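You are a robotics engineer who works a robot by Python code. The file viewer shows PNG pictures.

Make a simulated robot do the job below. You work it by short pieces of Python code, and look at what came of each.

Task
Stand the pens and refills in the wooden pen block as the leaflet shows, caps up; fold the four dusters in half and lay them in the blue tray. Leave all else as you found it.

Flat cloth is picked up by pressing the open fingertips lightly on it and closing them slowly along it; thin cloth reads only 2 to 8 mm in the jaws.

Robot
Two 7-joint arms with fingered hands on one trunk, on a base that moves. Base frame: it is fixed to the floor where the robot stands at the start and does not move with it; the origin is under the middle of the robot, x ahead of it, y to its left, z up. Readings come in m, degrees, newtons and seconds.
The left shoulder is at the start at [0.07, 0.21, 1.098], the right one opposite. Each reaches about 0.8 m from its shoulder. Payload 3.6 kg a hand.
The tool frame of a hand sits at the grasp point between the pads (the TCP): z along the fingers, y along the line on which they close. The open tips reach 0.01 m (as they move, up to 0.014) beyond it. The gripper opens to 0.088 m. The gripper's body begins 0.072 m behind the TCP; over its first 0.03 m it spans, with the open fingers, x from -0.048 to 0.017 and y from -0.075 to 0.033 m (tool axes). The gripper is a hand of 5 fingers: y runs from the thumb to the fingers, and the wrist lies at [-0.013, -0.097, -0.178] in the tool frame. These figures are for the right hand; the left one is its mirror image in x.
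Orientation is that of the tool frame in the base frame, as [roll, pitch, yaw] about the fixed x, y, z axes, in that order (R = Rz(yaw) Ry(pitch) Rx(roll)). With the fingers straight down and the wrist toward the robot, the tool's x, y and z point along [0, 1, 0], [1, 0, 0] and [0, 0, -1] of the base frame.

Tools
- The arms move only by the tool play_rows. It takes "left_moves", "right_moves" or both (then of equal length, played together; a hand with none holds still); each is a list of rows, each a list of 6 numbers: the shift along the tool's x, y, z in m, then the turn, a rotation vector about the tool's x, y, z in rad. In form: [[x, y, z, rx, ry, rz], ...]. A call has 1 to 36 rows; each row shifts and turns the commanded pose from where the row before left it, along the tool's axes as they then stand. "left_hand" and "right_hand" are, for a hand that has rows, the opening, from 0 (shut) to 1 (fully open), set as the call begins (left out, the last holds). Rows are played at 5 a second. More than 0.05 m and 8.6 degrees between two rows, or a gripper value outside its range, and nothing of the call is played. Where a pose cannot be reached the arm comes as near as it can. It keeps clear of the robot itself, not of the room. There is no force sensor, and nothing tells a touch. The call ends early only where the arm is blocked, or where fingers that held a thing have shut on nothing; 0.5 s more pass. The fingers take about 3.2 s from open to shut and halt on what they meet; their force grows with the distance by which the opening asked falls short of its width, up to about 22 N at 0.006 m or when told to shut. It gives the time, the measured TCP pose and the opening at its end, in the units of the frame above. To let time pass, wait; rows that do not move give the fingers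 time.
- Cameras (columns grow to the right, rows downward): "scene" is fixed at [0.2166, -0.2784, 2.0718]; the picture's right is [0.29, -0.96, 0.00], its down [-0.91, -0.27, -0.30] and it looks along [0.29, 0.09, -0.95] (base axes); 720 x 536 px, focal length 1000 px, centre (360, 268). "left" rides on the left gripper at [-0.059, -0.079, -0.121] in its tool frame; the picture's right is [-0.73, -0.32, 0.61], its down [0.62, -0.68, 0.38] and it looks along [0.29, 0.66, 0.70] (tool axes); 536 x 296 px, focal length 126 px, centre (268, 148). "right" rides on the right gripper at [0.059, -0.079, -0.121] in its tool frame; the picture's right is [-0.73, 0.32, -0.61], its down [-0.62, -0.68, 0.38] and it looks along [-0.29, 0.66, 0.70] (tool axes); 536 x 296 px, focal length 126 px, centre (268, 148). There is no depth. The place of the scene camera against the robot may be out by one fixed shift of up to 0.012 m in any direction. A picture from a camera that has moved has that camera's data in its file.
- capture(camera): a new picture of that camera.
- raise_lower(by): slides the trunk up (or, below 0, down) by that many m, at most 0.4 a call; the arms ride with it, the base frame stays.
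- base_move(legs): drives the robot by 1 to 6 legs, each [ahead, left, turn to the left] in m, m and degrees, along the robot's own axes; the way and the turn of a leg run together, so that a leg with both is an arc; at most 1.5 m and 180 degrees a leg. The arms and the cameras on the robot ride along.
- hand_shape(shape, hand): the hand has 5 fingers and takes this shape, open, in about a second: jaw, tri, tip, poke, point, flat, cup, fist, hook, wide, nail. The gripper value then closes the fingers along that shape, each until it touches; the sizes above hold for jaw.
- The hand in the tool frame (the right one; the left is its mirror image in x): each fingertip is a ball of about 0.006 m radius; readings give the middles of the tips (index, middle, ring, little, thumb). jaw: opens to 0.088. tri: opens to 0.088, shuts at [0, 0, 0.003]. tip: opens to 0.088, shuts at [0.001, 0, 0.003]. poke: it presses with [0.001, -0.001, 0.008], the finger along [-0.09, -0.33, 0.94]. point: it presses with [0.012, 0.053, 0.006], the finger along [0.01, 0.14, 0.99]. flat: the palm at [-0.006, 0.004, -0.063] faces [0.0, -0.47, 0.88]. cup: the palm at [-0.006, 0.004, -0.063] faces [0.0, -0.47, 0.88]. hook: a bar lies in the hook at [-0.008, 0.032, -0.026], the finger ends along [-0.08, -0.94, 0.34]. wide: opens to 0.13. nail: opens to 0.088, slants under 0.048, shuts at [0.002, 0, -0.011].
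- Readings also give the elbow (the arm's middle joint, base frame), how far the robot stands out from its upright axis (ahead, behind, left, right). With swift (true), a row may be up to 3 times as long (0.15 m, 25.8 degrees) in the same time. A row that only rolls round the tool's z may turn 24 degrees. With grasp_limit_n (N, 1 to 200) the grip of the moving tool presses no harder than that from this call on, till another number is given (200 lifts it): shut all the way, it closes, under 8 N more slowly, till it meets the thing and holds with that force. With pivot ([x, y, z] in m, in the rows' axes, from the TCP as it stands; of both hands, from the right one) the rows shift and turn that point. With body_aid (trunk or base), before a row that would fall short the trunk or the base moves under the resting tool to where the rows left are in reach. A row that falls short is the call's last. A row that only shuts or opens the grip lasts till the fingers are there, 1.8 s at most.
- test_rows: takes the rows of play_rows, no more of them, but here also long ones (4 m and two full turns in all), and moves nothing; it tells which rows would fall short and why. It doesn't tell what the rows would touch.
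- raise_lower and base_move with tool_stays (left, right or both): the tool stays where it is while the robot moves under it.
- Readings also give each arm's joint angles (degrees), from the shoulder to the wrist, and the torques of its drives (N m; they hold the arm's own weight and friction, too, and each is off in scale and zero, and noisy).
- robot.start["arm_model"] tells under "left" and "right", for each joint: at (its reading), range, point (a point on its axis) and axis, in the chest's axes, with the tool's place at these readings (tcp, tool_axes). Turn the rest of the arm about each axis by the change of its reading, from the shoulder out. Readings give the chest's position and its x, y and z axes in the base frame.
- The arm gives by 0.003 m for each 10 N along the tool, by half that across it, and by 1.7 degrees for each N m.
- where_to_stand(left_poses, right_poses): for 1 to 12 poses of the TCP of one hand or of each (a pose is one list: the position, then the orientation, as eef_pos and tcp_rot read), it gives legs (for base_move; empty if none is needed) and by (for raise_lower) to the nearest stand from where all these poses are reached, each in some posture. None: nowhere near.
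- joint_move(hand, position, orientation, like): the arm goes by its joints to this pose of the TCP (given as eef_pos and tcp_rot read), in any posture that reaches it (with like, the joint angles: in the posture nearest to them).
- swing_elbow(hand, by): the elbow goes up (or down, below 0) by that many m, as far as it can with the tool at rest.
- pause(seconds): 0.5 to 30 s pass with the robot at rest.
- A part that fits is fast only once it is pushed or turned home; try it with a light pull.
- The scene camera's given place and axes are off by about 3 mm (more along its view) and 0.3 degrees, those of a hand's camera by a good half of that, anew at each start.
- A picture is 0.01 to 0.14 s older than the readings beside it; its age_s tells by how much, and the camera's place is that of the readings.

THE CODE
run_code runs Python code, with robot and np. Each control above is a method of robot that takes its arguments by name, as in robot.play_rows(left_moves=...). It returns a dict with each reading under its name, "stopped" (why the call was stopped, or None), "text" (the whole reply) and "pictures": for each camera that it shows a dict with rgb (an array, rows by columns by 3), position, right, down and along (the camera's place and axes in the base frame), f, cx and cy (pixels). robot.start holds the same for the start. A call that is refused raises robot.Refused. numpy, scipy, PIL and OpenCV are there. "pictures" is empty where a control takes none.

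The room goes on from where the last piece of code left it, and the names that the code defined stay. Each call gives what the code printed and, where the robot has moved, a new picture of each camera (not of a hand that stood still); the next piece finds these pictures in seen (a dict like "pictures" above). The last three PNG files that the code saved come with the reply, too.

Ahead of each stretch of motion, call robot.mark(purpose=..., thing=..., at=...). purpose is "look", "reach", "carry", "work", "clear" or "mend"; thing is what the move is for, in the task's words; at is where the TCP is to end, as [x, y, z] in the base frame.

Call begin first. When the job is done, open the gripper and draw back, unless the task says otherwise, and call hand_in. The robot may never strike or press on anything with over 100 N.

Request:
begin()

```text
The code runs in /workdir/runs/start0.
time_s: 0.0
left_eef_pos: [0.5541, -0.0024, 1.0422]
left_tcp_rot: [-179.9, -0.1, 90.2]
left_opening: 0.0877
left_shape: jaw
left_fingertips: [[-0.0045, 0.0492, 0.0013], [0.0093, 0.05, 0.0034], [0.0239, 0.0494, -0.0001], [0.0356, 0.0478, -0.0164], [-0.0004, -0.0496, 0.0008]]
left_joint angles: [124.4, 16.4, -111.1, 94.0, 85.7, -68.6, 79.0]
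left_joint torques: [13.32, 1.44, 5.7, -2.02, -0.48, 0.11, -0.08]
left_elbow: [0.325, 0.271, 1.26]
right_eef_pos: [0.374, -0.4281, 0.942]
right_tcp_rot: [-180.0, -0.1, 90.0]
right_opening: 0.0877
right_shape: jaw
right_fingertips: [[0.0054, 0.049, 0.0023], [-0.0091, 0.0499, 0.0039], [-0.0236, 0.0498, 0.0004], [-0.0362, 0.0481, -0.0169], [0.0005, -0.0504, -0.0001]]
right_joint angles: [4.4, 142.8, -40.9, 129.4, -32.2, 3.3, 159.2]
right_joint torques: [4.45, 9.21, 2.23, -2.59, -0.03, -0.45, 0.02]
right_elbow: [0.074, -0.411, 1.332]
trunk travel left (down, up): [-0.634, 0.306]
robot x, y, heading: [-0.0014, 0.001, 0.2]
stands out: [0.62, 0.27, 0.34, 0.5]
chest position: [0.0024, -0.0014, 1.0979]
chest axes: [[1.0, 0.0, -0.0022], [0.0, 1.0, 0.0012], [0.0022, -0.0012, 1.0]]
at 0 s; pictures: scene, right, left
```

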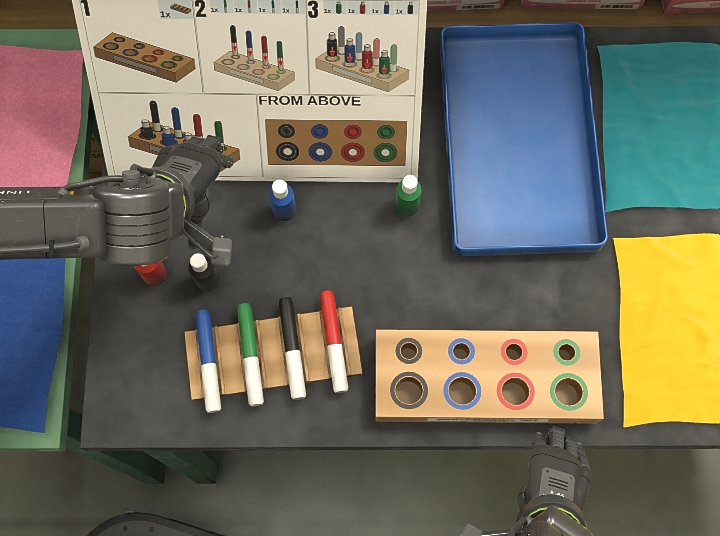

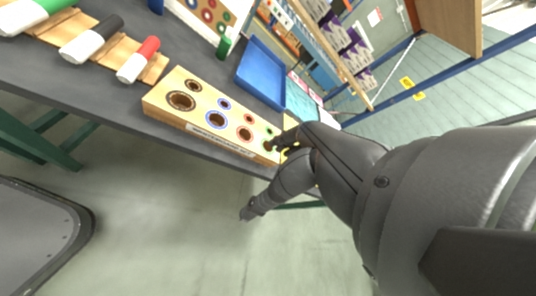

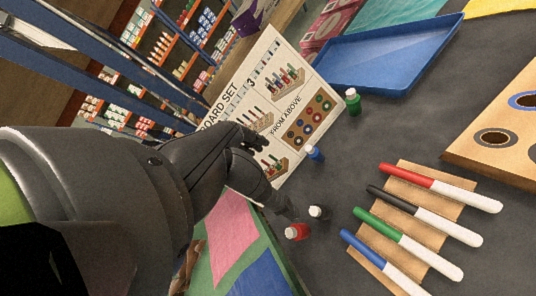

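```python
import numpy as np, cv2
from PIL import Image
s=robot.start
for k,v in s.items():
    if k not in('pictures','text'): print(k, v)
for k,p in s['pictures'].items():
    print(k,{a:(b if a!='rgb' else b.shape) for a,b in p.items()})
def save(img,name,sc=2,box=None):
    if box is not None:
        img=img[box[1]:box[3],box[0]:box[2]]
    Image.fromarray(cv2.resize(img,None,fx=sc,fy=sc,interpolation=cv2.INTER_CUBIC)).save(name)
P0=s['pictures']
save(P0['scene']['rgb'],'a.png',2)
save(P0['scene']['rgb'],'b.png',4,(70,0,440,230))
save(P0['left']['rgb'],'c.png',3)
```

```text
stopped None
time_s 0.0
left_eef_pos [0.5541, -0.0024, 1.0422]
left_tcp_rot [-179.9, -0.1, 90.2]
left_opening 0.0877
left_shape jaw
left_fingertips [[-0.0045, 0.0492, 0.0013], [0.0093, 0.05, 0.0034], [0.0239, 0.0494, -0.0001], [0.0356, 0.0478, -0.0164], [-0.0004, -0.0496, 0.0008]]
left_joint angles [124.4, 16.4, -111.1, 94.0, 85.7, -68.6, 79.0]
left_joint torques [13.32, 1.44, 5.7, -2.02, -0.48, 0.11, -0.08]
left_elbow [0.325, 0.271, 1.26]
right_eef_pos [0.374, -0.4281, 0.942]
right_tcp_rot [-180.0, -0.1, 90.0]
right_opening 0.0877
right_shape jaw
right_fingertips [[0.0054, 0.049, 0.0023], [-0.0091, 0.0499, 0.0039], [-0.0236, 0.0498, 0.0004], [-0.0362, 0.0481, -0.0169], [0.0005, -0.0504, -0.0001]]
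right_joint angles [4.4, 142.8, -40.9, 129.4, -32.2, 3.3, 159.2]
right_joint torques [4.45, 9.21, 2.23, -2.59, -0.03, -0.45, 0.02]
right_elbow [0.074, -0.411, 1.332]
trunk travel left (down, up) [-0.634, 0.306]
robot x, y, heading [-0.0014, 0.001, 0.2]
stands out [0.62, 0.27, 0.34, 0.5]
chest position [0.0024, -0.0014, 1.0979]
chest axes [[1.0, 0.0, -0.0022], [0.0, 1.0, 0.0012], [0.0022, -0.0012, 1.0]]
arm_model {'left': {'at': [124.39, 16.35, -111.06, 93.99, 85.7, -68.59, 79.03], 'range': [[-66.0, 170.0], [-23.0, 147.0], [-147.0, 147.0], [2.0, 144.0], [-164.0, 164.0], [-81.0, 81.0], [-172.0, 172.0]], 'point': [[0.0676, 0.1437, 0.0001], [0.0676, 0.2116, 0.0], [0.1403, 0.2376, 0.05], [0.3224, 0.2722, 0.1625], [0.3801, 0.1934, 0.1608], [0.4522, 0.0126, 0.1245], [0.4854, 0.0127, 0.0806]], 'axis': [[0.0, -1.0, 0.0012], [-0.5666, 0.001, 0.824], [-0.7907, -0.2822, -0.5433], [0.4454, 0.3437, -0.8267], [-0.364, 0.9131, 0.1836], [-0.7823, -0.1928, -0.5923], [-0.6034, -0.0011, 0.7974]], 'slides': [False, False, False, False, False, False, False], 'tcp': [0.5495, 0.0002, -0.0531], 'tool_axes': [[-0.0028, 1.0, -0.0007], [1.0, 0.0028, 0.002], [0.0021, -0.0007, -1.0]]}, 'right': {'at': [4.44, 142.84, -40.93, 129.43, -32.18, 3.25, 159.21], 'range': [[-66.0, 170.0], [-23.0, 147.0], [-147.0, 147.0], [2.0, 144.0], [-164.0, 164.0], [-81.0, 81.0], [-172.0, 172.0]], 'point': [[0.0676, -0.141, 0.0005], [0.0676, -0.2089, 0.0006], [0.0617, -0.2644, 0.0737], [0.071, -0.4091, 0.2348], [0.1443, -0.4343, 0.1754], [0.2723, -0.4383, 0.0243], [0.3055, -0.4384, -0.0195]], 'axis': [[0.0, -1.0, 0.0012], [-0.9968, -0.0001, -0.0796], [-0.0634, -0.6031, 0.7952], [0.6167, 0.6027, 0.5063], [0.6463, -0.0205, -0.7628], [0.2827, 0.9349, 0.2144], [0.605, -0.0004, -0.7962]], 'slides': [False, False, False, False,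 False, False, False], 'tcp': [0.3698, -0.4258, -0.1531], 'tool_axes': [[0.0, 1.0, -0.0004], [1.0, 0.0, 0.004], [0.004, -0.0004, -1.0]]}}
scene {'position': array([ 0.2166, -0.2784,  2.0718]), 'right': array([ 0.2881, -0.9576,  0.    ]), 'down': array([-0.9136, -0.2748, -0.2996]), 'along': array([ 0.2869,  0.0863, -0.9541]), 'f': 1000.2, 'cx': 360.0, 'cy': 268.0, 'age_s': 0.025, 'rgb': (536, 720, 3)}
right {'position': array([ 0.2936, -0.3687,  1.0627]), 'right': array([ 0.3209, -0.7273,  0.6067]), 'down': array([-0.6829, -0.6215, -0.3839]), 'along': array([ 0.6562, -0.2911, -0.6961]), 'f': 126.5, 'cx': 268.0, 'cy': 148.0, 'age_s': 0.014, 'rgb': (296, 536, 3)}
left {'position': array([ 0.4752, -0.0616,  1.1632]), 'right': array([-0.3238, -0.7257, -0.6071]), 'down': array([-0.6821,  0.6237, -0.3816]), 'along': array([ 0.6556,  0.2905, -0.6971]), 'f': 126.5, 'cx': 268.0, 'cy': 148.0, 'age_s': 0.019, 'rgb': (296, 536, 3)}
at 0 s; pictures: a.png, b.png, c.png
```

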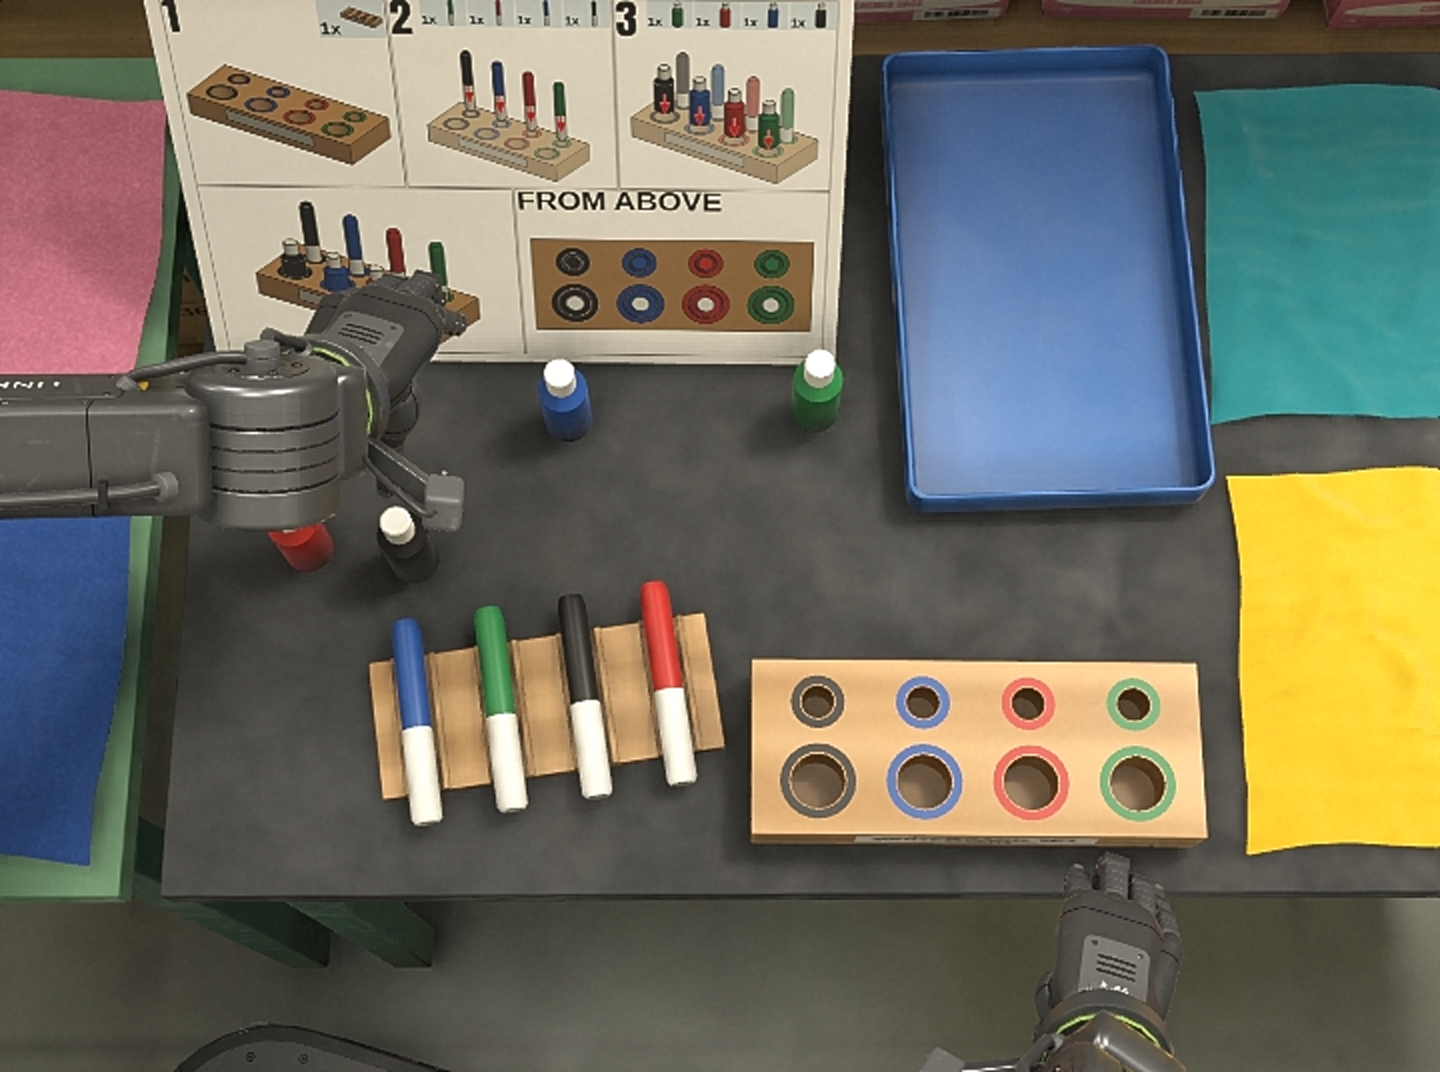

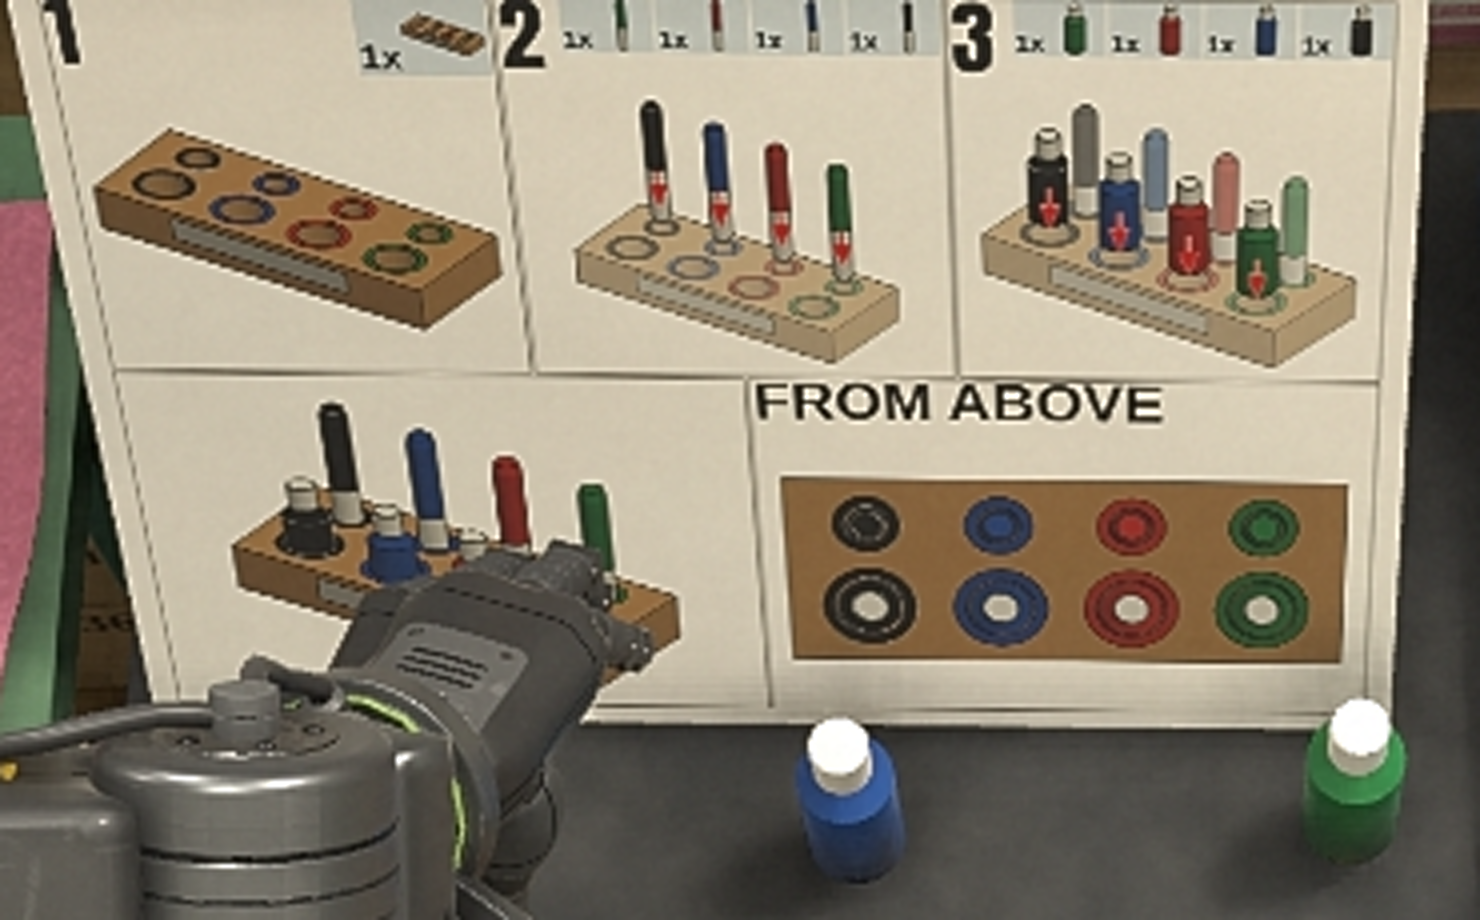

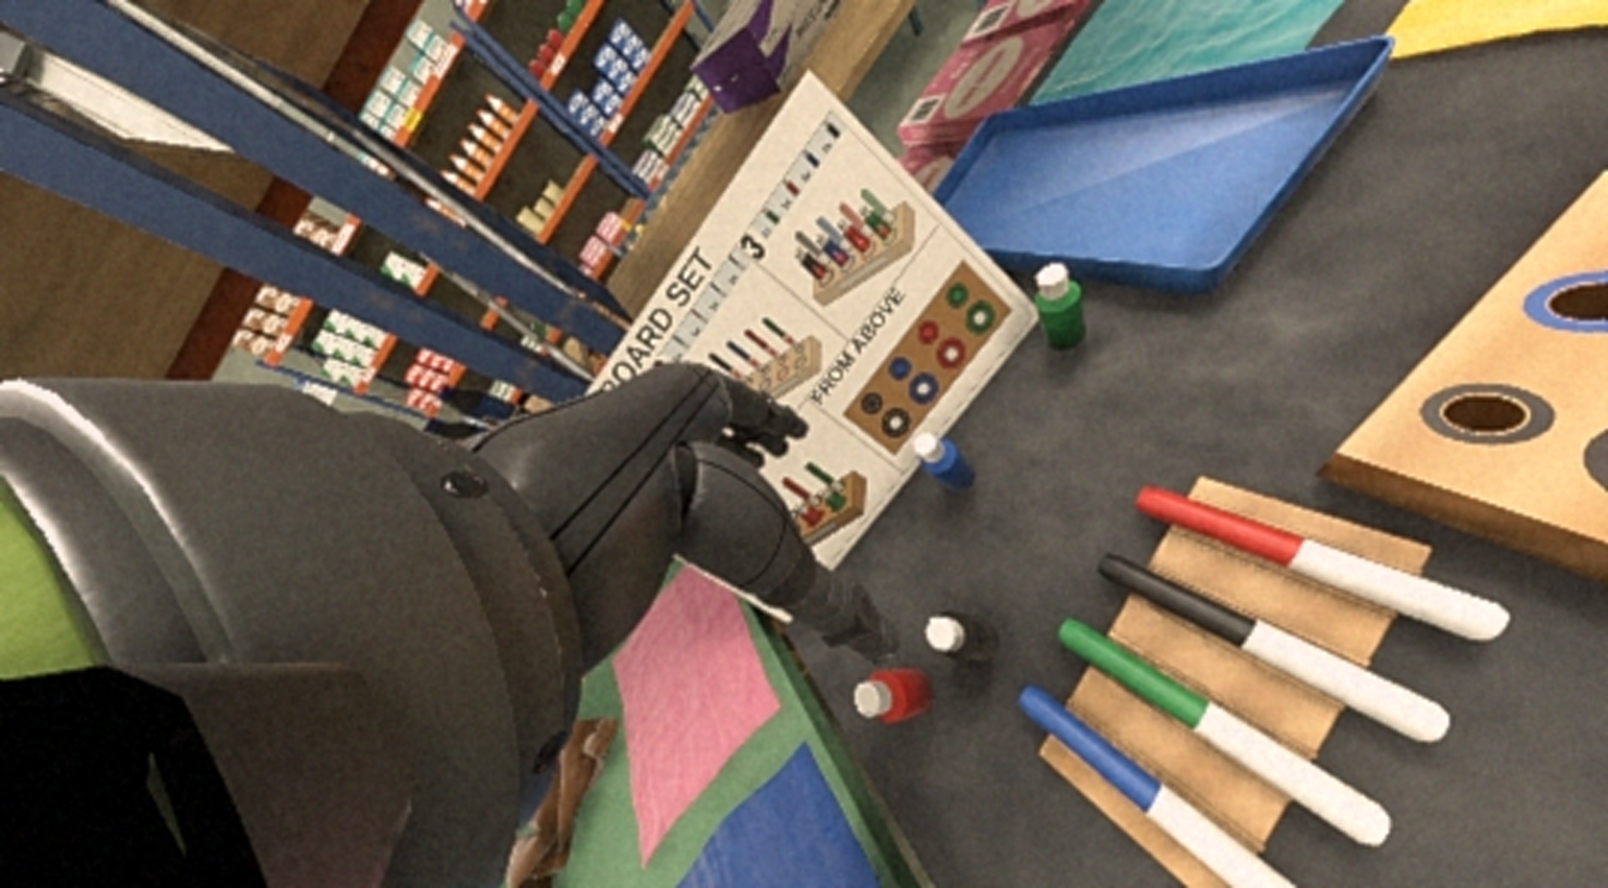

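```python
def ray(p,u,v):
    d=p['along']+p['right']*(u-p['cx'])/p['f']+p['down']*(v-p['cy'])/p['f']
    return np.array(p['position']),d/np.linalg.norm(d)
def onz(p,u,v,z):
    o,d=ray(p,u,v); return o+d*(z-o[2])/d[2]
def proj(p,X):
    X=np.asarray(X,float); q=X-p['position']
    z=q@p['along']; return np.stack([p['cx']+p['f']*(q@p['right'])/z,p['cy']+p['f']*(q@p['down'])/z],-1)
def tri(obs):
    A=np.zeros((3,3));b=np.zeros(3)
    for p,u,v in obs:
        o,d=ray(p,u,v);M=np.eye(3)-np.outer(d,d);A+=M;b+=M@o
    X=np.linalg.solve(A,b)
    return X,[np.round(proj(p,X)-[u,v],1) for p,u,v in obs]
def grid(img,name,sc,box,step=10):
    x0,y0,x1,y1=box
    im=cv2.resize(img[y0:y1,x0:x1],None,fx=sc,fy=sc,interpolation=cv2.INTER_CUBIC).copy()
    for x in range((x0//step+1)*step,x1,step):
        X=int((x-x0+0.5)*sc); cv2.line(im,(X,0),(X,8),(255,255,0),1)
        if x%(2*step)==0: cv2.putText(im,str(x),(X-12,20),0,0.4,(255,255,0),1)
    for y in range((y0//step+1)*step,y1,step):
        Y=int((y-y0+0.5)*sc); cv2.line(im,(0,Y),(8,Y),(255,255,0),1)
        if y%(2*step)==0: cv2.putText(im,str(y),(10,Y+4),0,0.4,(255,255,0),1)
    Image.fromarray(im).save(name)
np.set_printoptions(precision=4,suppress=True)
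save(P0['right']['rgb'],'a.png',5,(0,0,330,200))
save(P0['scene']['rgb'],'b.png',5,(120,240,400,430))
save(P0['scene']['rgb'],'c.png',5,(360,300,640,460))
```

```text
at 0 s; pictures: a.png, b.png, c.png
```

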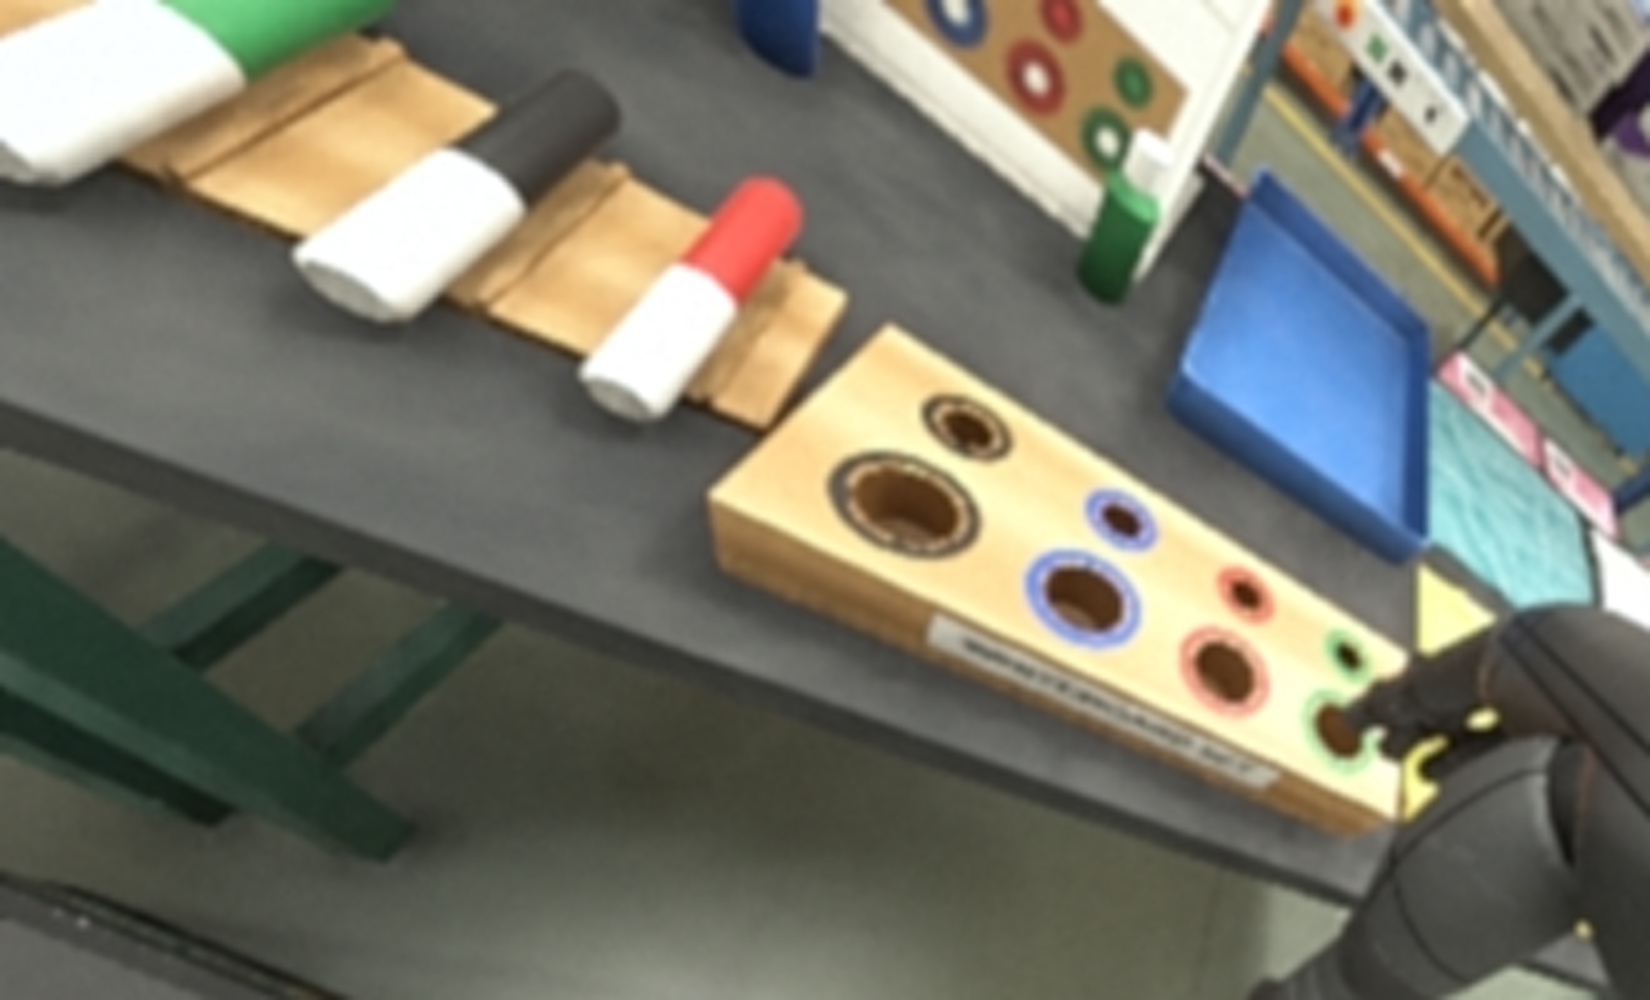

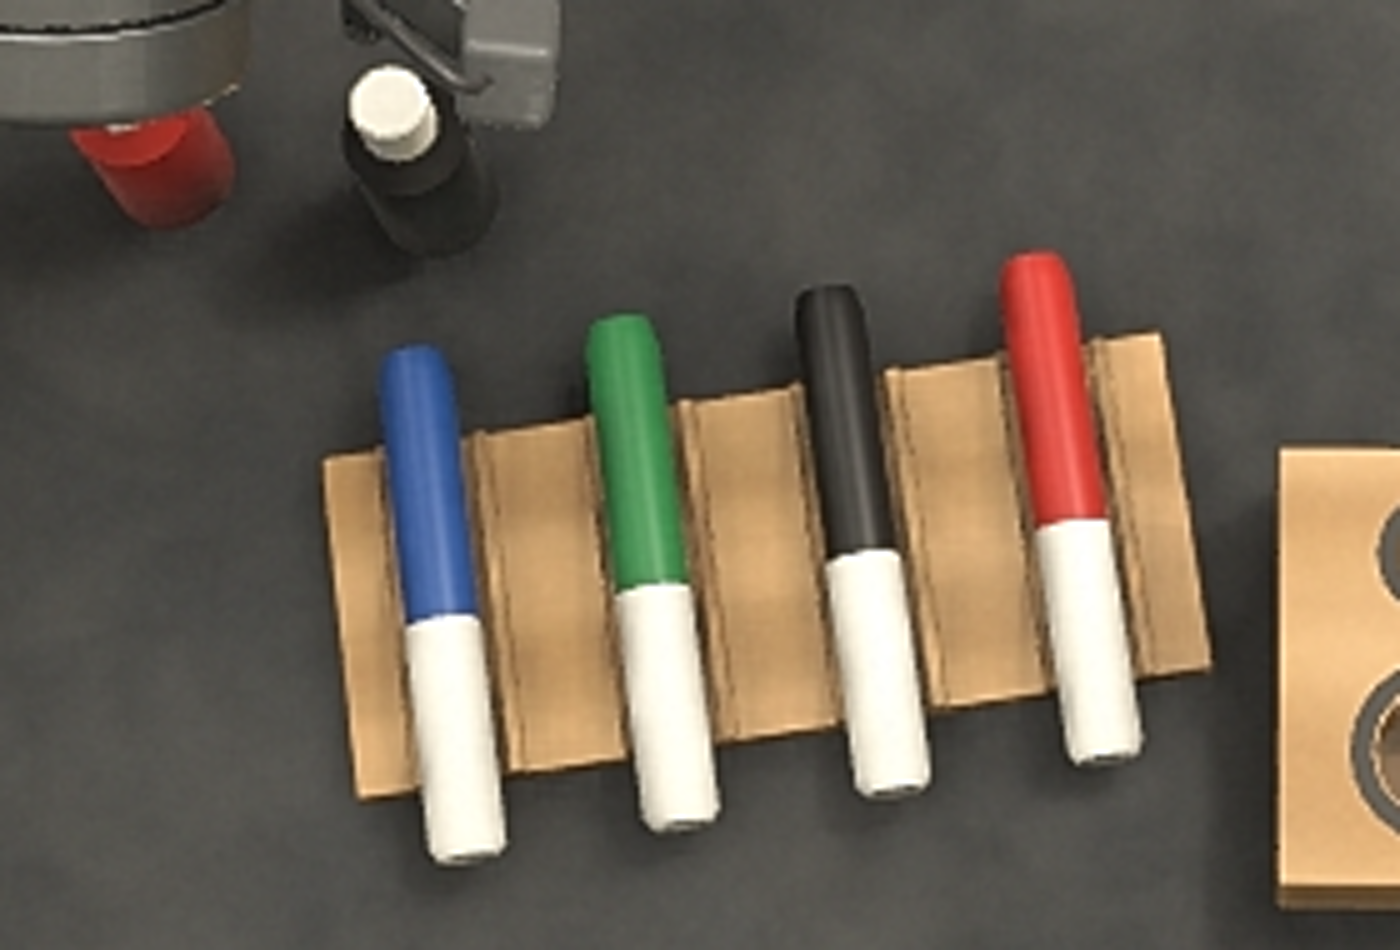

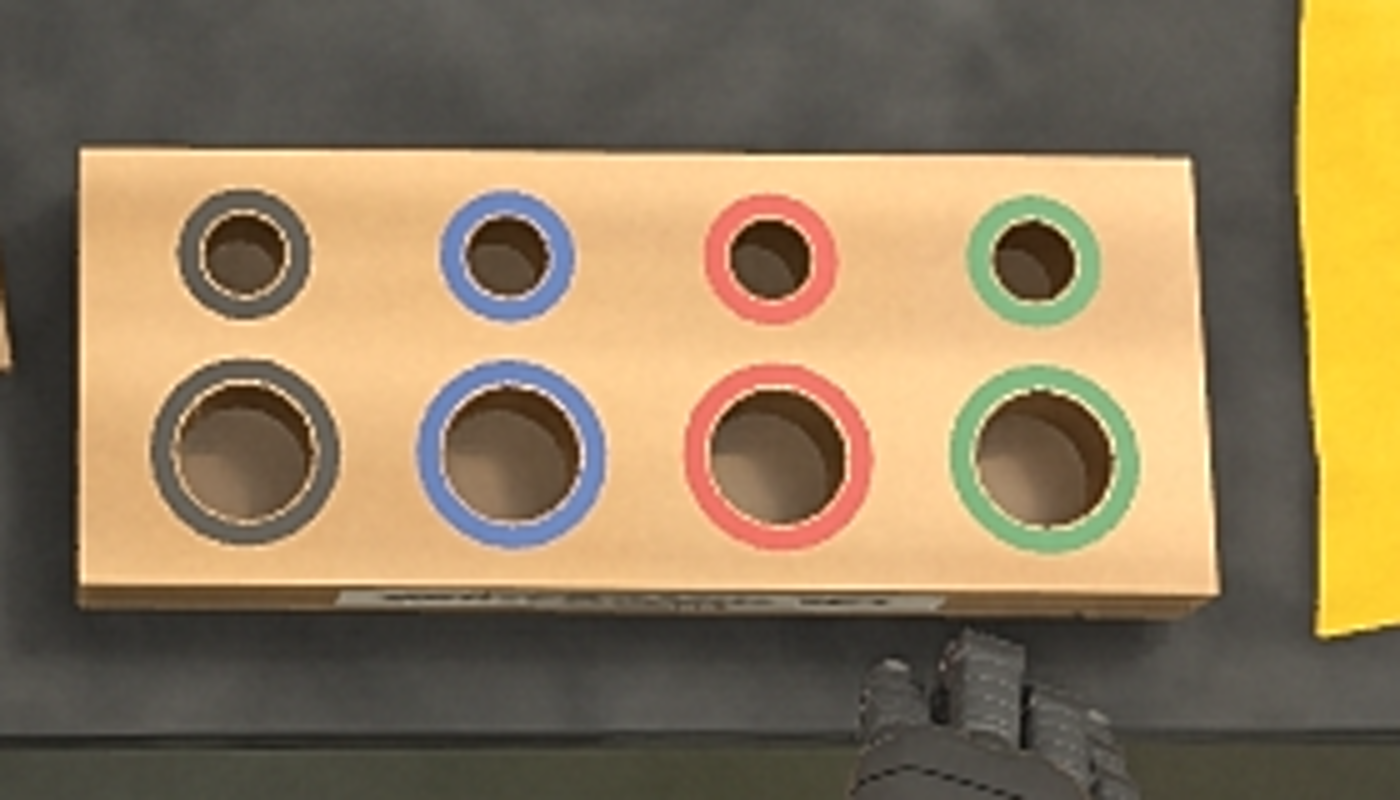

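```python
S=P0['scene'];R_=P0['right'];L_=P0['left']
sc=lambda x,y:(S,360+x/5,300+y/5)
sb=lambda x,y:(S,120+x/5,240+y/5)
rr=lambda x,y:(R_,x/5,y/5)
ll=lambda x,y:(L_,x/3,y/3)
pts={
'blk_small':[sc(244.5,255),rr(968,428),ll(1485,412)],
'blu_small':[sc(507.5,257),rr(1121,519)],
'red_small':[sc(770.5,259),rr(1245,593)],
'grn_small':[sc(1034,261),rr(1348,655)],
'blk_big':[sc(245.5,452),rr(905,504)],
'blu_big':[sc(511.5,454),rr(1083,598)],
'red_big':[sc(778,457),rr(1224,671)],
'c_fl':[sc(80,149),rr(891,322),ll(1335,455)],
'c_nl':[sc(80,582),rr(708,494)],
'c_nl_bot':[sc(80,607),rr(720,570)],
'rack_fr':[sb(1159,333),rr(848,294),ll(1200,478)],
'rack_nr':[sb(1212,667),rr(765,428),ll(1432,547)],
'rack_fl':[sb(322,461),ll(1040,750)],
'cap_blk':[sb(390,103),ll(942,633)],
'cap_grn':[(S,820/2,367/2),ll(1051,277),rr(1153,145)],
'cap_blu':[(S,559/2,376/2),ll(927,443)],
'red_mid':[sb(1072,528),ll(1297,553),rr(705,285)],
'blk_mid':[sb(862,558),ll(1251,633),rr(485,185)],
'grn_mid':[sb(653,592),ll(1204,714)],
'blu_mid':[sb(442,624),ll(1154,795)],
'red_end':[sb(1105,758),rr(615,397)],
'blk_end':[sb(893,790),rr(345,288)],
}
for k,o in pts.items():
    X,e=tri(o);print(k,X,e)
    if len(o)==3: print('    hands only',tri(o[1:]))
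```

```text
blk_small [ 0.4992 -0.2565  0.8424] [array([-0.8, -0.1]), array([0.5, 0.3]), array([ 0.3, -0. ])]
    hands only (array([ 0.4991, -0.2558,  0.8426]), [array([ 0.2, -0. ]), array([-0. ,  0.2])])
blu_small [ 0.5172 -0.3194  0.843 ] [array([-1.2,  0.1]), array([0.6, 0.3])]
red_small [ 0.5365 -0.3824  0.8418] [array([-1.5, -0.3]), array([0.6, 0.5])]
grn_small [ 0.5559 -0.4462  0.8404] [array([-1.3, -0.7]), array([0.4, 0.5])]
blk_big [ 0.4501 -0.2703  0.8441] [array([-1. ,  0.5]), array([0.9, 0.2])]
blu_big [ 0.4694 -0.3331  0.8419] [array([-1.4,  0.1]), array([0.8, 0.3])]
red_big [ 0.4887 -0.3966  0.8405] [array([-1.4, -0.4]), array([0.6, 0.5])]
c_fl [ 0.5137 -0.2088  0.8425] [array([-1. , -0.3]), array([-0.4,  0.4]), array([ 0.5, -1.1])]
    hands only (array([ 0.5139, -0.208 ,  0.8427]), [array([-0.8,  0. ]), array([-0.2, -0.8])])
c_nl [ 0.4077 -0.241   0.8448] [array([-0.4,  0.3]), array([ 0.5, -0. ])]
c_nl_bot [ 0.4077 -0.2416  0.8058] [array([-0.3,  0.3]), array([ 0.4, -0. ])]
rack_fr [ 0.5421 -0.1686  0.8107] [array([-0.5, -0.1]), array([-0.3,  0.1]), array([ 0.1, -0.5])]
    hands only (array([ 0.5421, -0.1682,  0.8107]), [array([-0.4, -0. ]), array([-0.1, -0.4])])
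rack_nr [ 0.4619 -0.2072  0.8091] [array([-0.5, -0.3]), array([0.4, 0.2]), array([0.5, 0.2])]
    hands only (array([ 0.4621, -0.2067,  0.8091]), [array([ 0.3, -0. ]), array([0.1, 0.2])])
rack_fl [0.4497 0.031  0.7946] [array([1. , 0.4]), array([-0.6,  0.2])]
cap_blk [0.528  0.0283 0.87  ] [array([0.4, 0.5]), array([-0.4, -0.1])]
cap_grn [ 0.6979 -0.1984  0.889 ] [array([-1.3,  0.2]), array([ 0. , -0.7]), array([0. , 0.6])]
    hands only (array([ 0.6969, -0.1976,  0.8895]), [array([ 0. , -0.4]), array([-0.4,  0.1])])
cap_blu [ 0.6426 -0.0446  0.8938] [array([0.6, 0.6]), array([-0.4,  0. ])]
red_mid [ 0.4837 -0.1633  0.824 ] [array([-0.4, -0.7]), array([ 0.5, -0.5]), array([-0.6,  0.3])]
    hands only (array([ 0.4842, -0.1627,  0.8239]), [array([-0.2, -0.6]), array([-0.7, -0.1])])
blk_mid [ 0.4611 -0.1154  0.8216] [array([ 0.5, -0.3]), array([-0.1,  0.1]), array([-0.6, -0.1])]
    hands only (array([ 0.4614, -0.1158,  0.8217]), [array([-0.1, -0.1]), array([-0.2, -0. ])])
grn_mid [ 0.4379 -0.0672  0.8189] [array([ 0.9, -0.2]), array([-0.2,  0.7])]
blu_mid [ 0.4152 -0.0172  0.8125] [array([1. , 0.1]), array([-0.5,  0.5])]
red_end [ 0.4288 -0.1891  0.8207] [array([-0.3,  0.3]), array([0.5, 0. ])]
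blk_end [ 0.4061 -0.1406  0.8207] [array([-0.,  0.]), array([0.1, 0. ])]
at 0 s; pictures: none, as the robot has not moved
```

```python
import time
from scipy.spatial.transform import Rotation as Rot
ang=np.radians(16.75)
W=np.array([np.cos(ang),np.sin(ang),0]);U=np.array([np.sin(ang),-np.cos(ang),0]);Z=np.array([0,0,1.])
def T(u,w,z): return U*u+W*w+Z*z
def toT(X): X=np.asarray(X); return np.stack([X@U,X@W,X@Z],-1)
def ortho(p,z,u0,u1,w0,w1,res=0.001,gridstep=0.05):
    us=np.arange(u0,u1,res)+res/2; ws=np.arange(w1,w0,-res)-res/2
    uu,ww=np.meshgrid(us,ws)
    X=uu[...,None]*U+ww[...,None]*W+Z*z
    q=X-p['position']; d=q@p['along']
    px=proj(p,X)-0.5; px[d<=0.01]=-100
    im=cv2.remap(p['rgb'],px[...,0].astype(np.float32),px[...,1].astype(np.float32),cv2.INTER_CUBIC).copy()
    if gridstep:
        for u in np.arange(np.ceil(u0/gridstep),u1/gridstep)*gridstep:
            x=int((u-u0)/res); cv2.line(im,(x,0),(x,10),(255,0,255),1); cv2.putText(im,'%.2f'%u,(x-14,22),0,0.35,(255,0,255),1)
            for w in np.arange(np.ceil(w0/gridstep),w1/gridstep)*gridstep:
                cv2.circle(im,(x,int((w1-w)/res)),1,(255,0,255),-1)
        for w in np.arange(np.ceil(w0/gridstep),w1/gridstep)*gridstep:
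            y=int((w1-w)/res); cv2.line(im,(0,y),(10,y),(255,0,255),1); cv2.putText(im,'%.2f'%w,(12,y+4),0,0.35,(255,0,255),1)
    return im
ZT=0.804
for n,p in zip('abc',(S,L_,R_)):
    Image.fromarray(ortho(p,ZT,-0.55,1.05,0.15,1.0)).save(n+'.png')
for k,o in pts.items(): print(k,toT(tri(o)[0]))
```

```text
blk_small [0.3894 0.4041 0.8424]
blu_small [0.4549 0.4032 0.843 ]
red_small [0.5208 0.4035 0.8418]
grn_small [0.5874 0.4037 0.8404]
blk_big [0.3886 0.3531 0.8441]
blu_big [0.4543 0.3535 0.8419]
red_big [0.5206 0.3537 0.8405]
c_fl [0.348  0.4318 0.8425]
c_nl [0.3482 0.321  0.8448]
c_nl_bot [0.3488 0.3208 0.8058]
rack_fr [0.3177 0.4705 0.8107]
rack_nr [0.3315 0.3826 0.8091]
rack_fl [0.0999 0.4395 0.7946]
cap_blk [0.1251 0.5138 0.87  ]
cap_grn [0.3911 0.6111 0.889 ]
cap_blu [0.2278 0.6025 0.8938]
red_mid [0.2958 0.4161 0.824 ]
blk_mid [0.2434 0.4083 0.8216]
grn_mid [0.1905 0.4    0.8189]
blu_mid [0.1362 0.3926 0.8125]
red_end [0.3046 0.3561 0.8207]
blk_end [0.2517 0.3484 0.8207]
at 0 s; pictures: a.png, b.png, c.png
```

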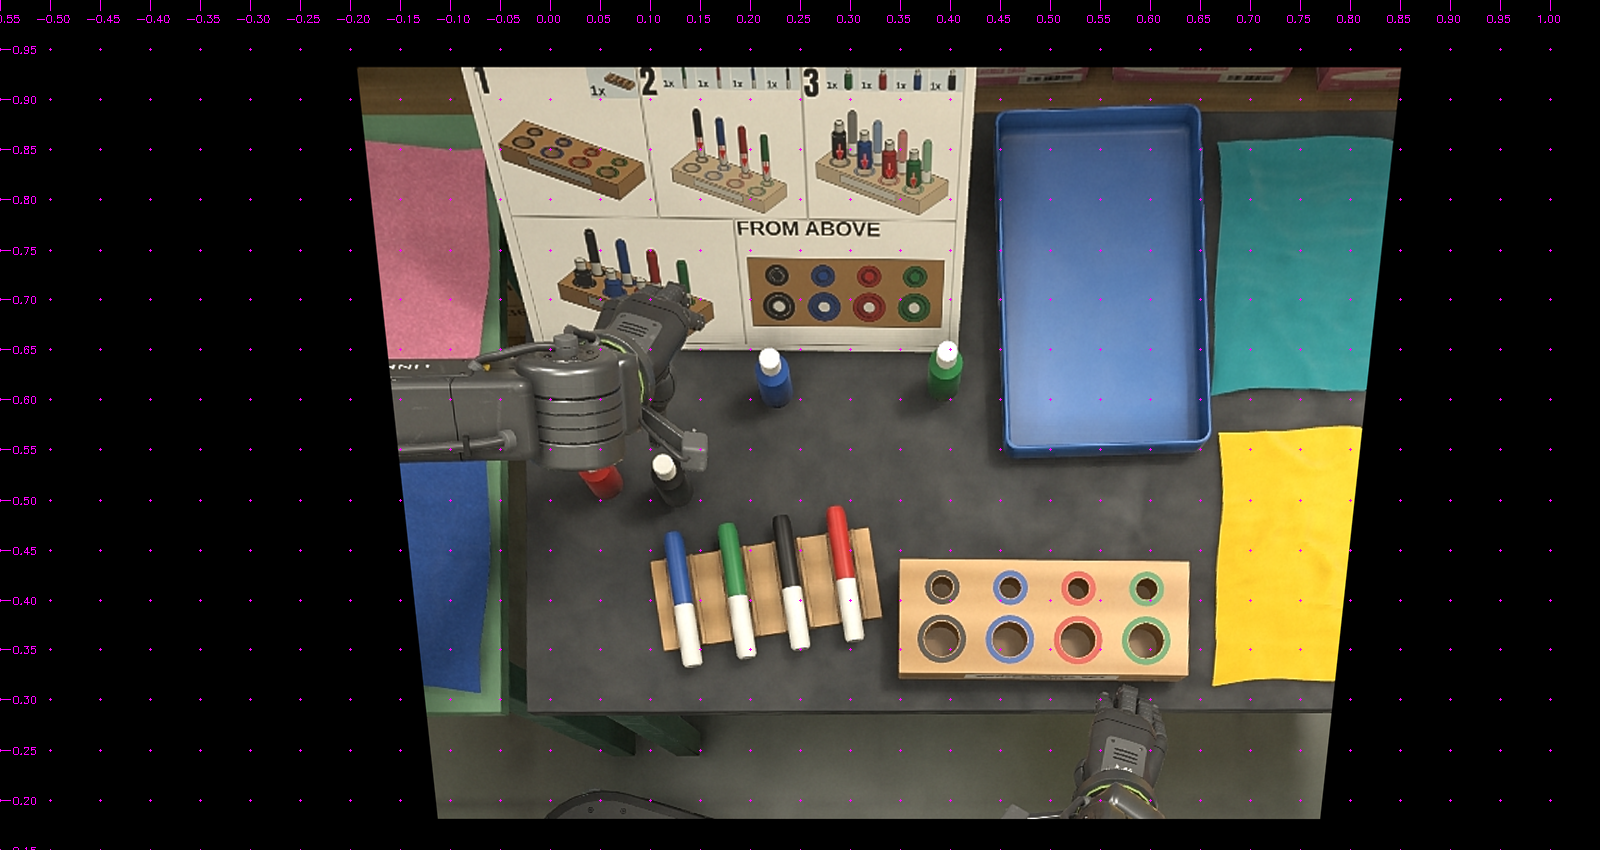

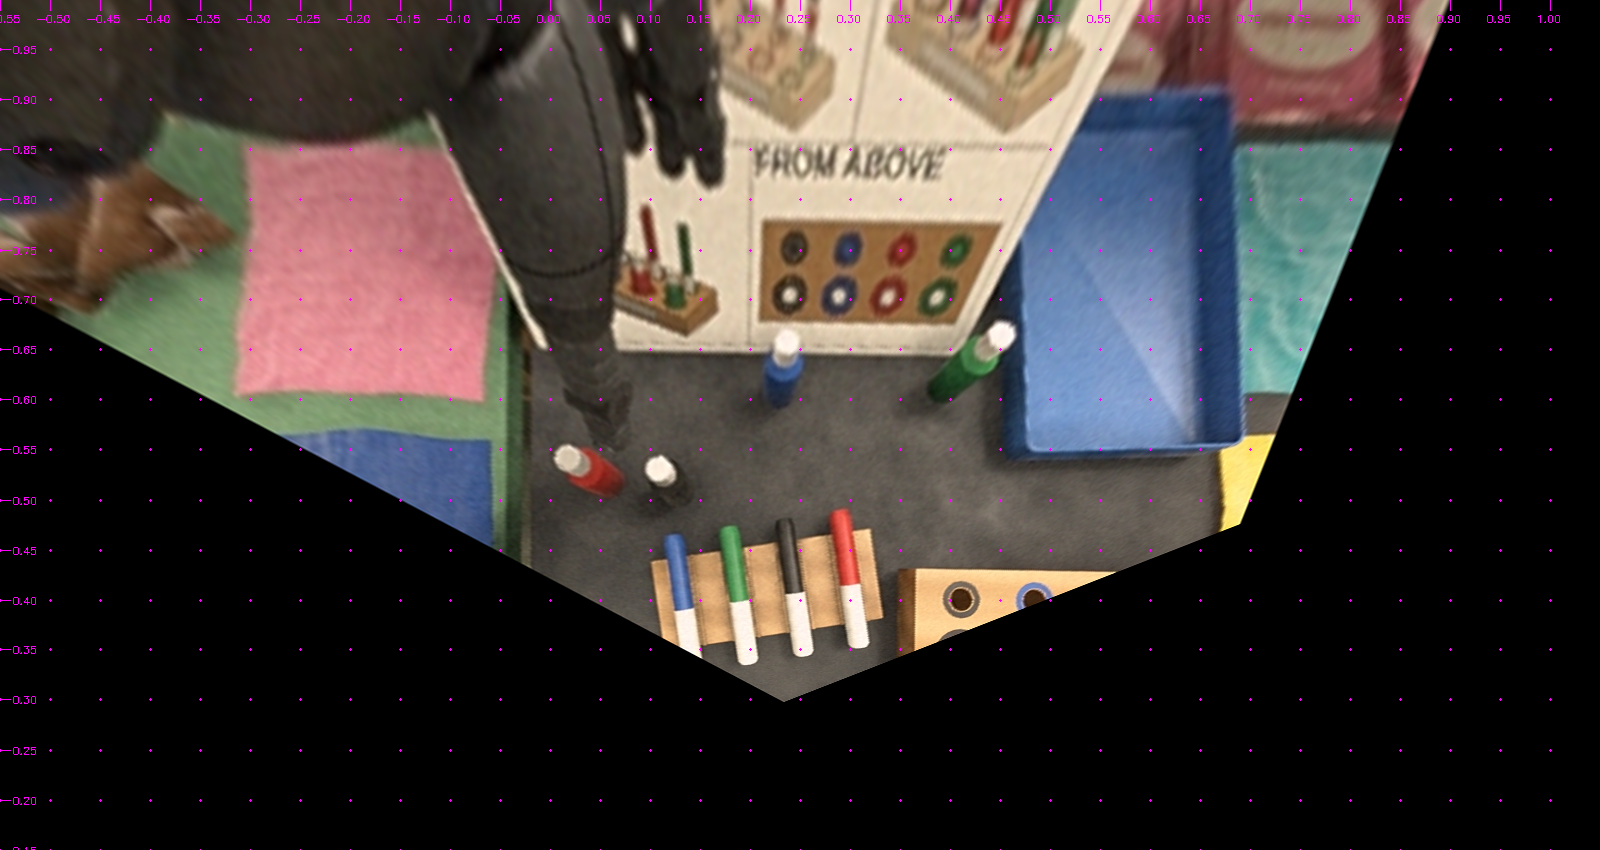

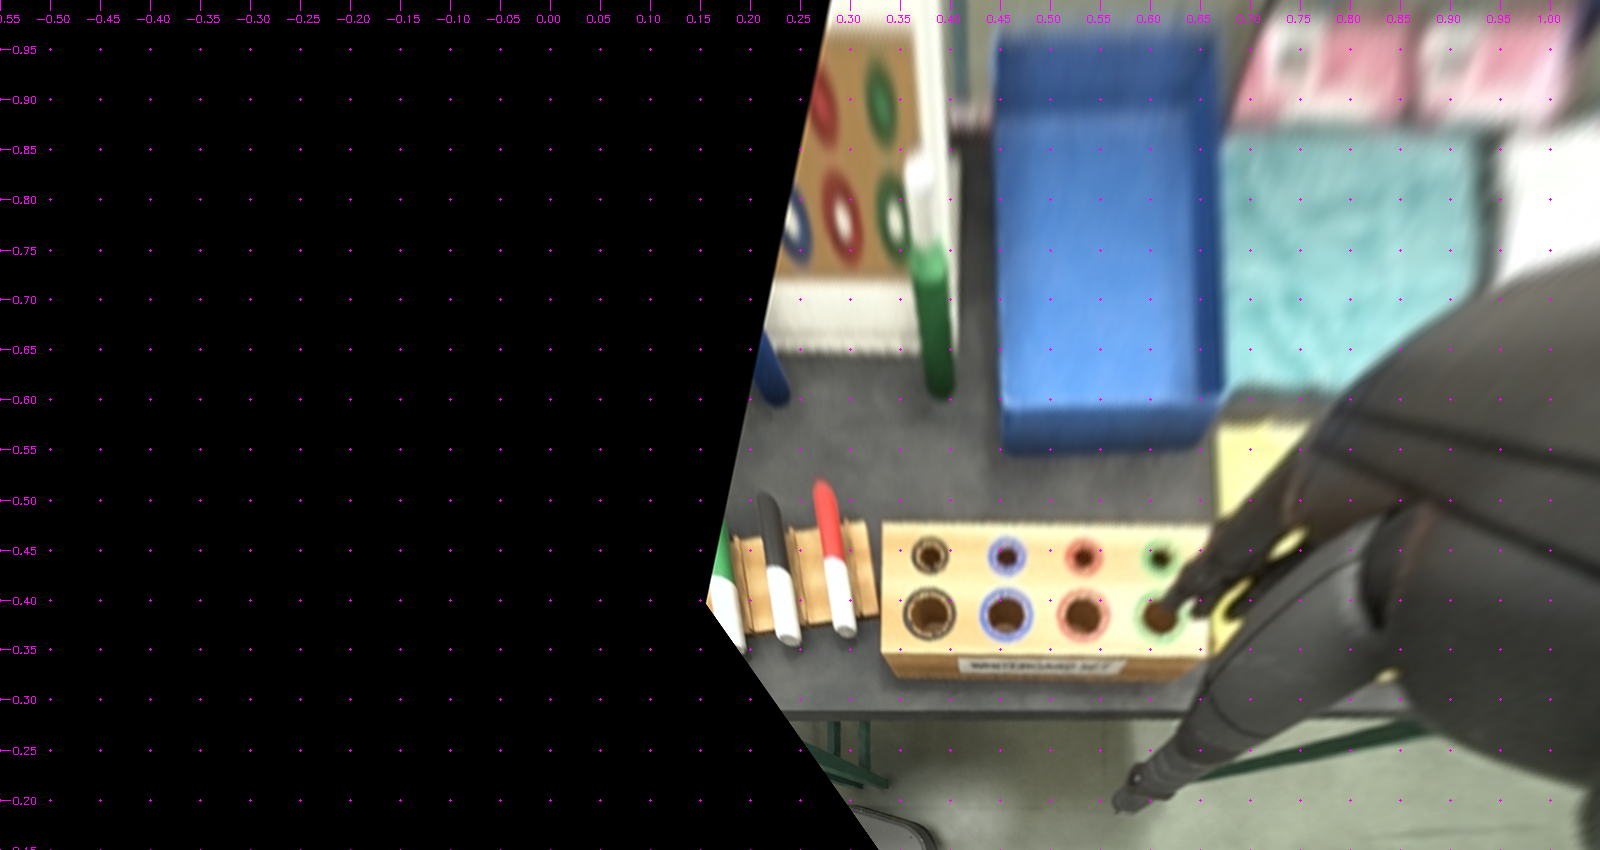

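```python
from scipy.optimize import least_squares
AM=robot.start['arm_model']
def rodr(a,t):
    K=np.array([[0,-a[2],a[1]],[a[2],0,-a[0]],[-a[1],a[0],0]]);return np.eye(3)+np.sin(t)*K+(1-np.cos(t))*K@K
ARM={}
for h in('left','right'):
    m=AM[h];ax=np.array(m['axis']);ax/=np.linalg.norm(ax,axis=1)[:,None]
    Rt=Rot.from_matrix(np.array(m['tool_axes']).T).as_matrix()
    ARM[h]=dict(q0=np.radians(m['at']),lim=np.radians(m['range']),pt=np.array(m['point']),ax=ax,tcp=np.array(m['tcp']),Rt=Rt)
def fk(h,q):
    A=ARM[h];R=np.eye(3);t=np.zeros(3);P=[];AX=[]
    for i in range(7):
        P.append(R@A['pt'][i]+t);AX.append(R@A['ax'][i])
        Ri=rodr(A['ax'][i],q[i]-A['q0'][i]);t=t+R@(A['pt'][i]-Ri@A['pt'][i]);R=R@Ri
    return R@A['tcp']+t,R@A['Rt'],np.array(P),np.array(AX)
def ik(h,p,R,q,it=60,center=0.0):
    A=ARM[h];q=q.copy();lo,hi=A['lim'].T
    for k in range(it):
        x,Rx,P,AX=fk(h,q)
        e=np.r_[p-x,0.25*Rot.from_matrix(R@Rx.T).as_rotvec()]
        J=np.r_[np.cross(AX,x-P).T,0.25*AX.T]
        n=np.linalg.norm(e)
        if n<2e-4 and (center==0 or k>15): break
        w=np.ones(7)
        for _ in range(3):
            Jw=J*w;Ji=Jw.T@np.linalg.inv(Jw@Jw.T+(1e-4+0.02*n*n)*np.eye(6))
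            dq=Ji@e
            if center:
                r=(q-(lo+hi)/2)/((hi-lo)/2);g=-center*r**5*w
                dq=dq+g-Ji@(Jw@g)
            bad=((q+dq<lo)|(q+dq>hi))&(w>0)
            if not bad.any():break
            w[bad]=0
        m=np.abs(dq).max()
        if m>0.3:dq*=0.3/m
        q=np.clip(q+dq,lo,hi)
    return q,n
def chest(u,w,head,zc):
    # head: degrees left of table's w
    a=ang+np.radians(head);return T(u,w,zc),rodr(Z,a)
def margin(h,q):
    lo,hi=ARM[h]['lim'].T;return np.degrees(np.minimum(q-lo,hi-q))
for h in ARM:
    x,Rx,P,AX=fk(h,ARM[h]['q0']);print(h,(P-x)@Rx,AX[-1]@Rx)
    print(fk(h,np.array([0,0,0,0.0,0,0,0])))
# leaflet
for k,o in {'grnbig':[(S,771/2,305/2),ll(980,318)],'blkbig':[(S,574/2,303/2),ll(894,421)],'three':[(S,626/2,18/2),ll(755,248)],'br':[(S,838/2,364/2),ll(1037,318)]}.items():
    X,e=tri(o);print(k,toT(X),e)
A_=toT(tri([(S,626/2,18/2),ll(755,248)])[0]);
n=np.array([0,-(A_[2]-ZT),A_[1]-0.648]);n/=np.linalg.norm(n);print('tilt',np.degrees(np.arctan2(A_[2]-ZT,A_[1]-0.648)))
o,d=ray(L_,808/3,72/3);o=toT(o);d=toT(d);print('top right',o+d*((np.array([0,0.648,ZT])-o)@n)/(d@n))
Image.fromarray(ortho(R_,0.0,-0.6,1.6,-0.6,1.0,res=0.002,gridstep=0.1)).save('a.png')
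Image.fromarray(ortho(S,0.0,-0.6,1.6,-0.6,1.0,res=0.002,gridstep=0.1)).save('b.png')
save(R_['rgb'],'c.png',3)
```

```text
left [[ 0.1448 -0.4814 -0.0543]
 [ 0.2127 -0.4812 -0.0542]
 [ 0.2385 -0.4083 -0.1041]
 [ 0.2725 -0.2259 -0.2163]
 [ 0.1935 -0.1684 -0.2144]
 [ 0.0125 -0.0969 -0.1778]
 [ 0.0126 -0.0638 -0.1338]] [ 0.     -0.6018 -0.7987]
(array([ 0.0398,  0.1981, -0.7985]), array([[-0.0002,  0.8   , -0.6001],
       [ 1.    , -0.0005, -0.0011],
       [-0.0012, -0.6001, -0.7999]]), array([[ 0.0676,  0.1437,  0.0001],
       [ 0.0676,  0.2116,  0.    ],
       [ 0.0678,  0.2115, -0.092 ],
       [ 0.0973,  0.2113, -0.3068],
       [ 0.0685,  0.2112, -0.4001],
       [ 0.069 ,  0.211 , -0.5981],
       [ 0.069 ,  0.2109, -0.6531]]), array([[ 0.    , -1.    ,  0.0012],
       [ 1.    ,  0.    ,  0.0022],
       [-0.0021,  0.0012,  1.    ],
       [ 0.0001, -1.    ,  0.0011],
       [-0.0021,  0.0012,  1.    ],
       [ 0.0001, -1.    ,  0.0012],
       [-0.0021,  0.0012,  1.    ]]))
right [[ 0.2847 -0.3016 -0.1549]
 [ 0.2168 -0.3016 -0.155 ]
 [ 0.1613 -0.3072 -0.2281]
 [ 0.0165 -0.2972 -0.3891]
 [-0.0086 -0.2242 -0.3294]
 [-0.0126 -0.0968 -0.1778]
 [-0.0127 -0.0638 -0.1339]] [-0.0001  0.6018  0.7986]
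(array([ 0.0398, -0.1971, -0.7977]), array([[-0.    ,  0.8   , -0.5999],
       [ 1.    , -0.0006, -0.0009],
       [-0.0011, -0.5999, -0.8   ]]), array([[ 0.0676, -0.141 ,  0.0005],
       [ 0.0676, -0.2089,  0.0006],
       [ 0.0677, -0.209 , -0.0914],
       [ 0.0974, -0.2093, -0.3061],
       [ 0.0684, -0.2094, -0.3993],
       [ 0.0689, -0.2097, -0.5974],
       [ 0.0691, -0.2096, -0.6524]]), array([[ 0.    , -1.    ,  0.0012],
       [-1.    , -0.    , -0.0022],
       [ 0.0022, -0.0012, -1.    ],
       [ 0.    , -1.    ,  0.0012],
       [ 0.0023, -0.0012, -1.    ],
       [-0.0001, -1.    ,  0.0012],
       [ 0.0023, -0.0012, -1.    ]]))
grnbig [0.3637 0.6716 0.8473] [array([0.5, 0.9]), array([-0.5,  0. ])]
blkbig [0.2333 0.6698 0.8559] [array([0.6, 0.5]), array([-0.3,  0.1])]
three [0.2751 0.7803 1.0227] [array([1.9, 0.9]), array([-0.7,  0.5])]
br [0.4104 0.6539 0.7912] [array([-0. , -0.2]), array([0.1, 0. ])]
tilt 58.83176255218383
top right [0.4132 0.803  1.0602]
at 0 s; pictures: a.png, b.png, c.png
```

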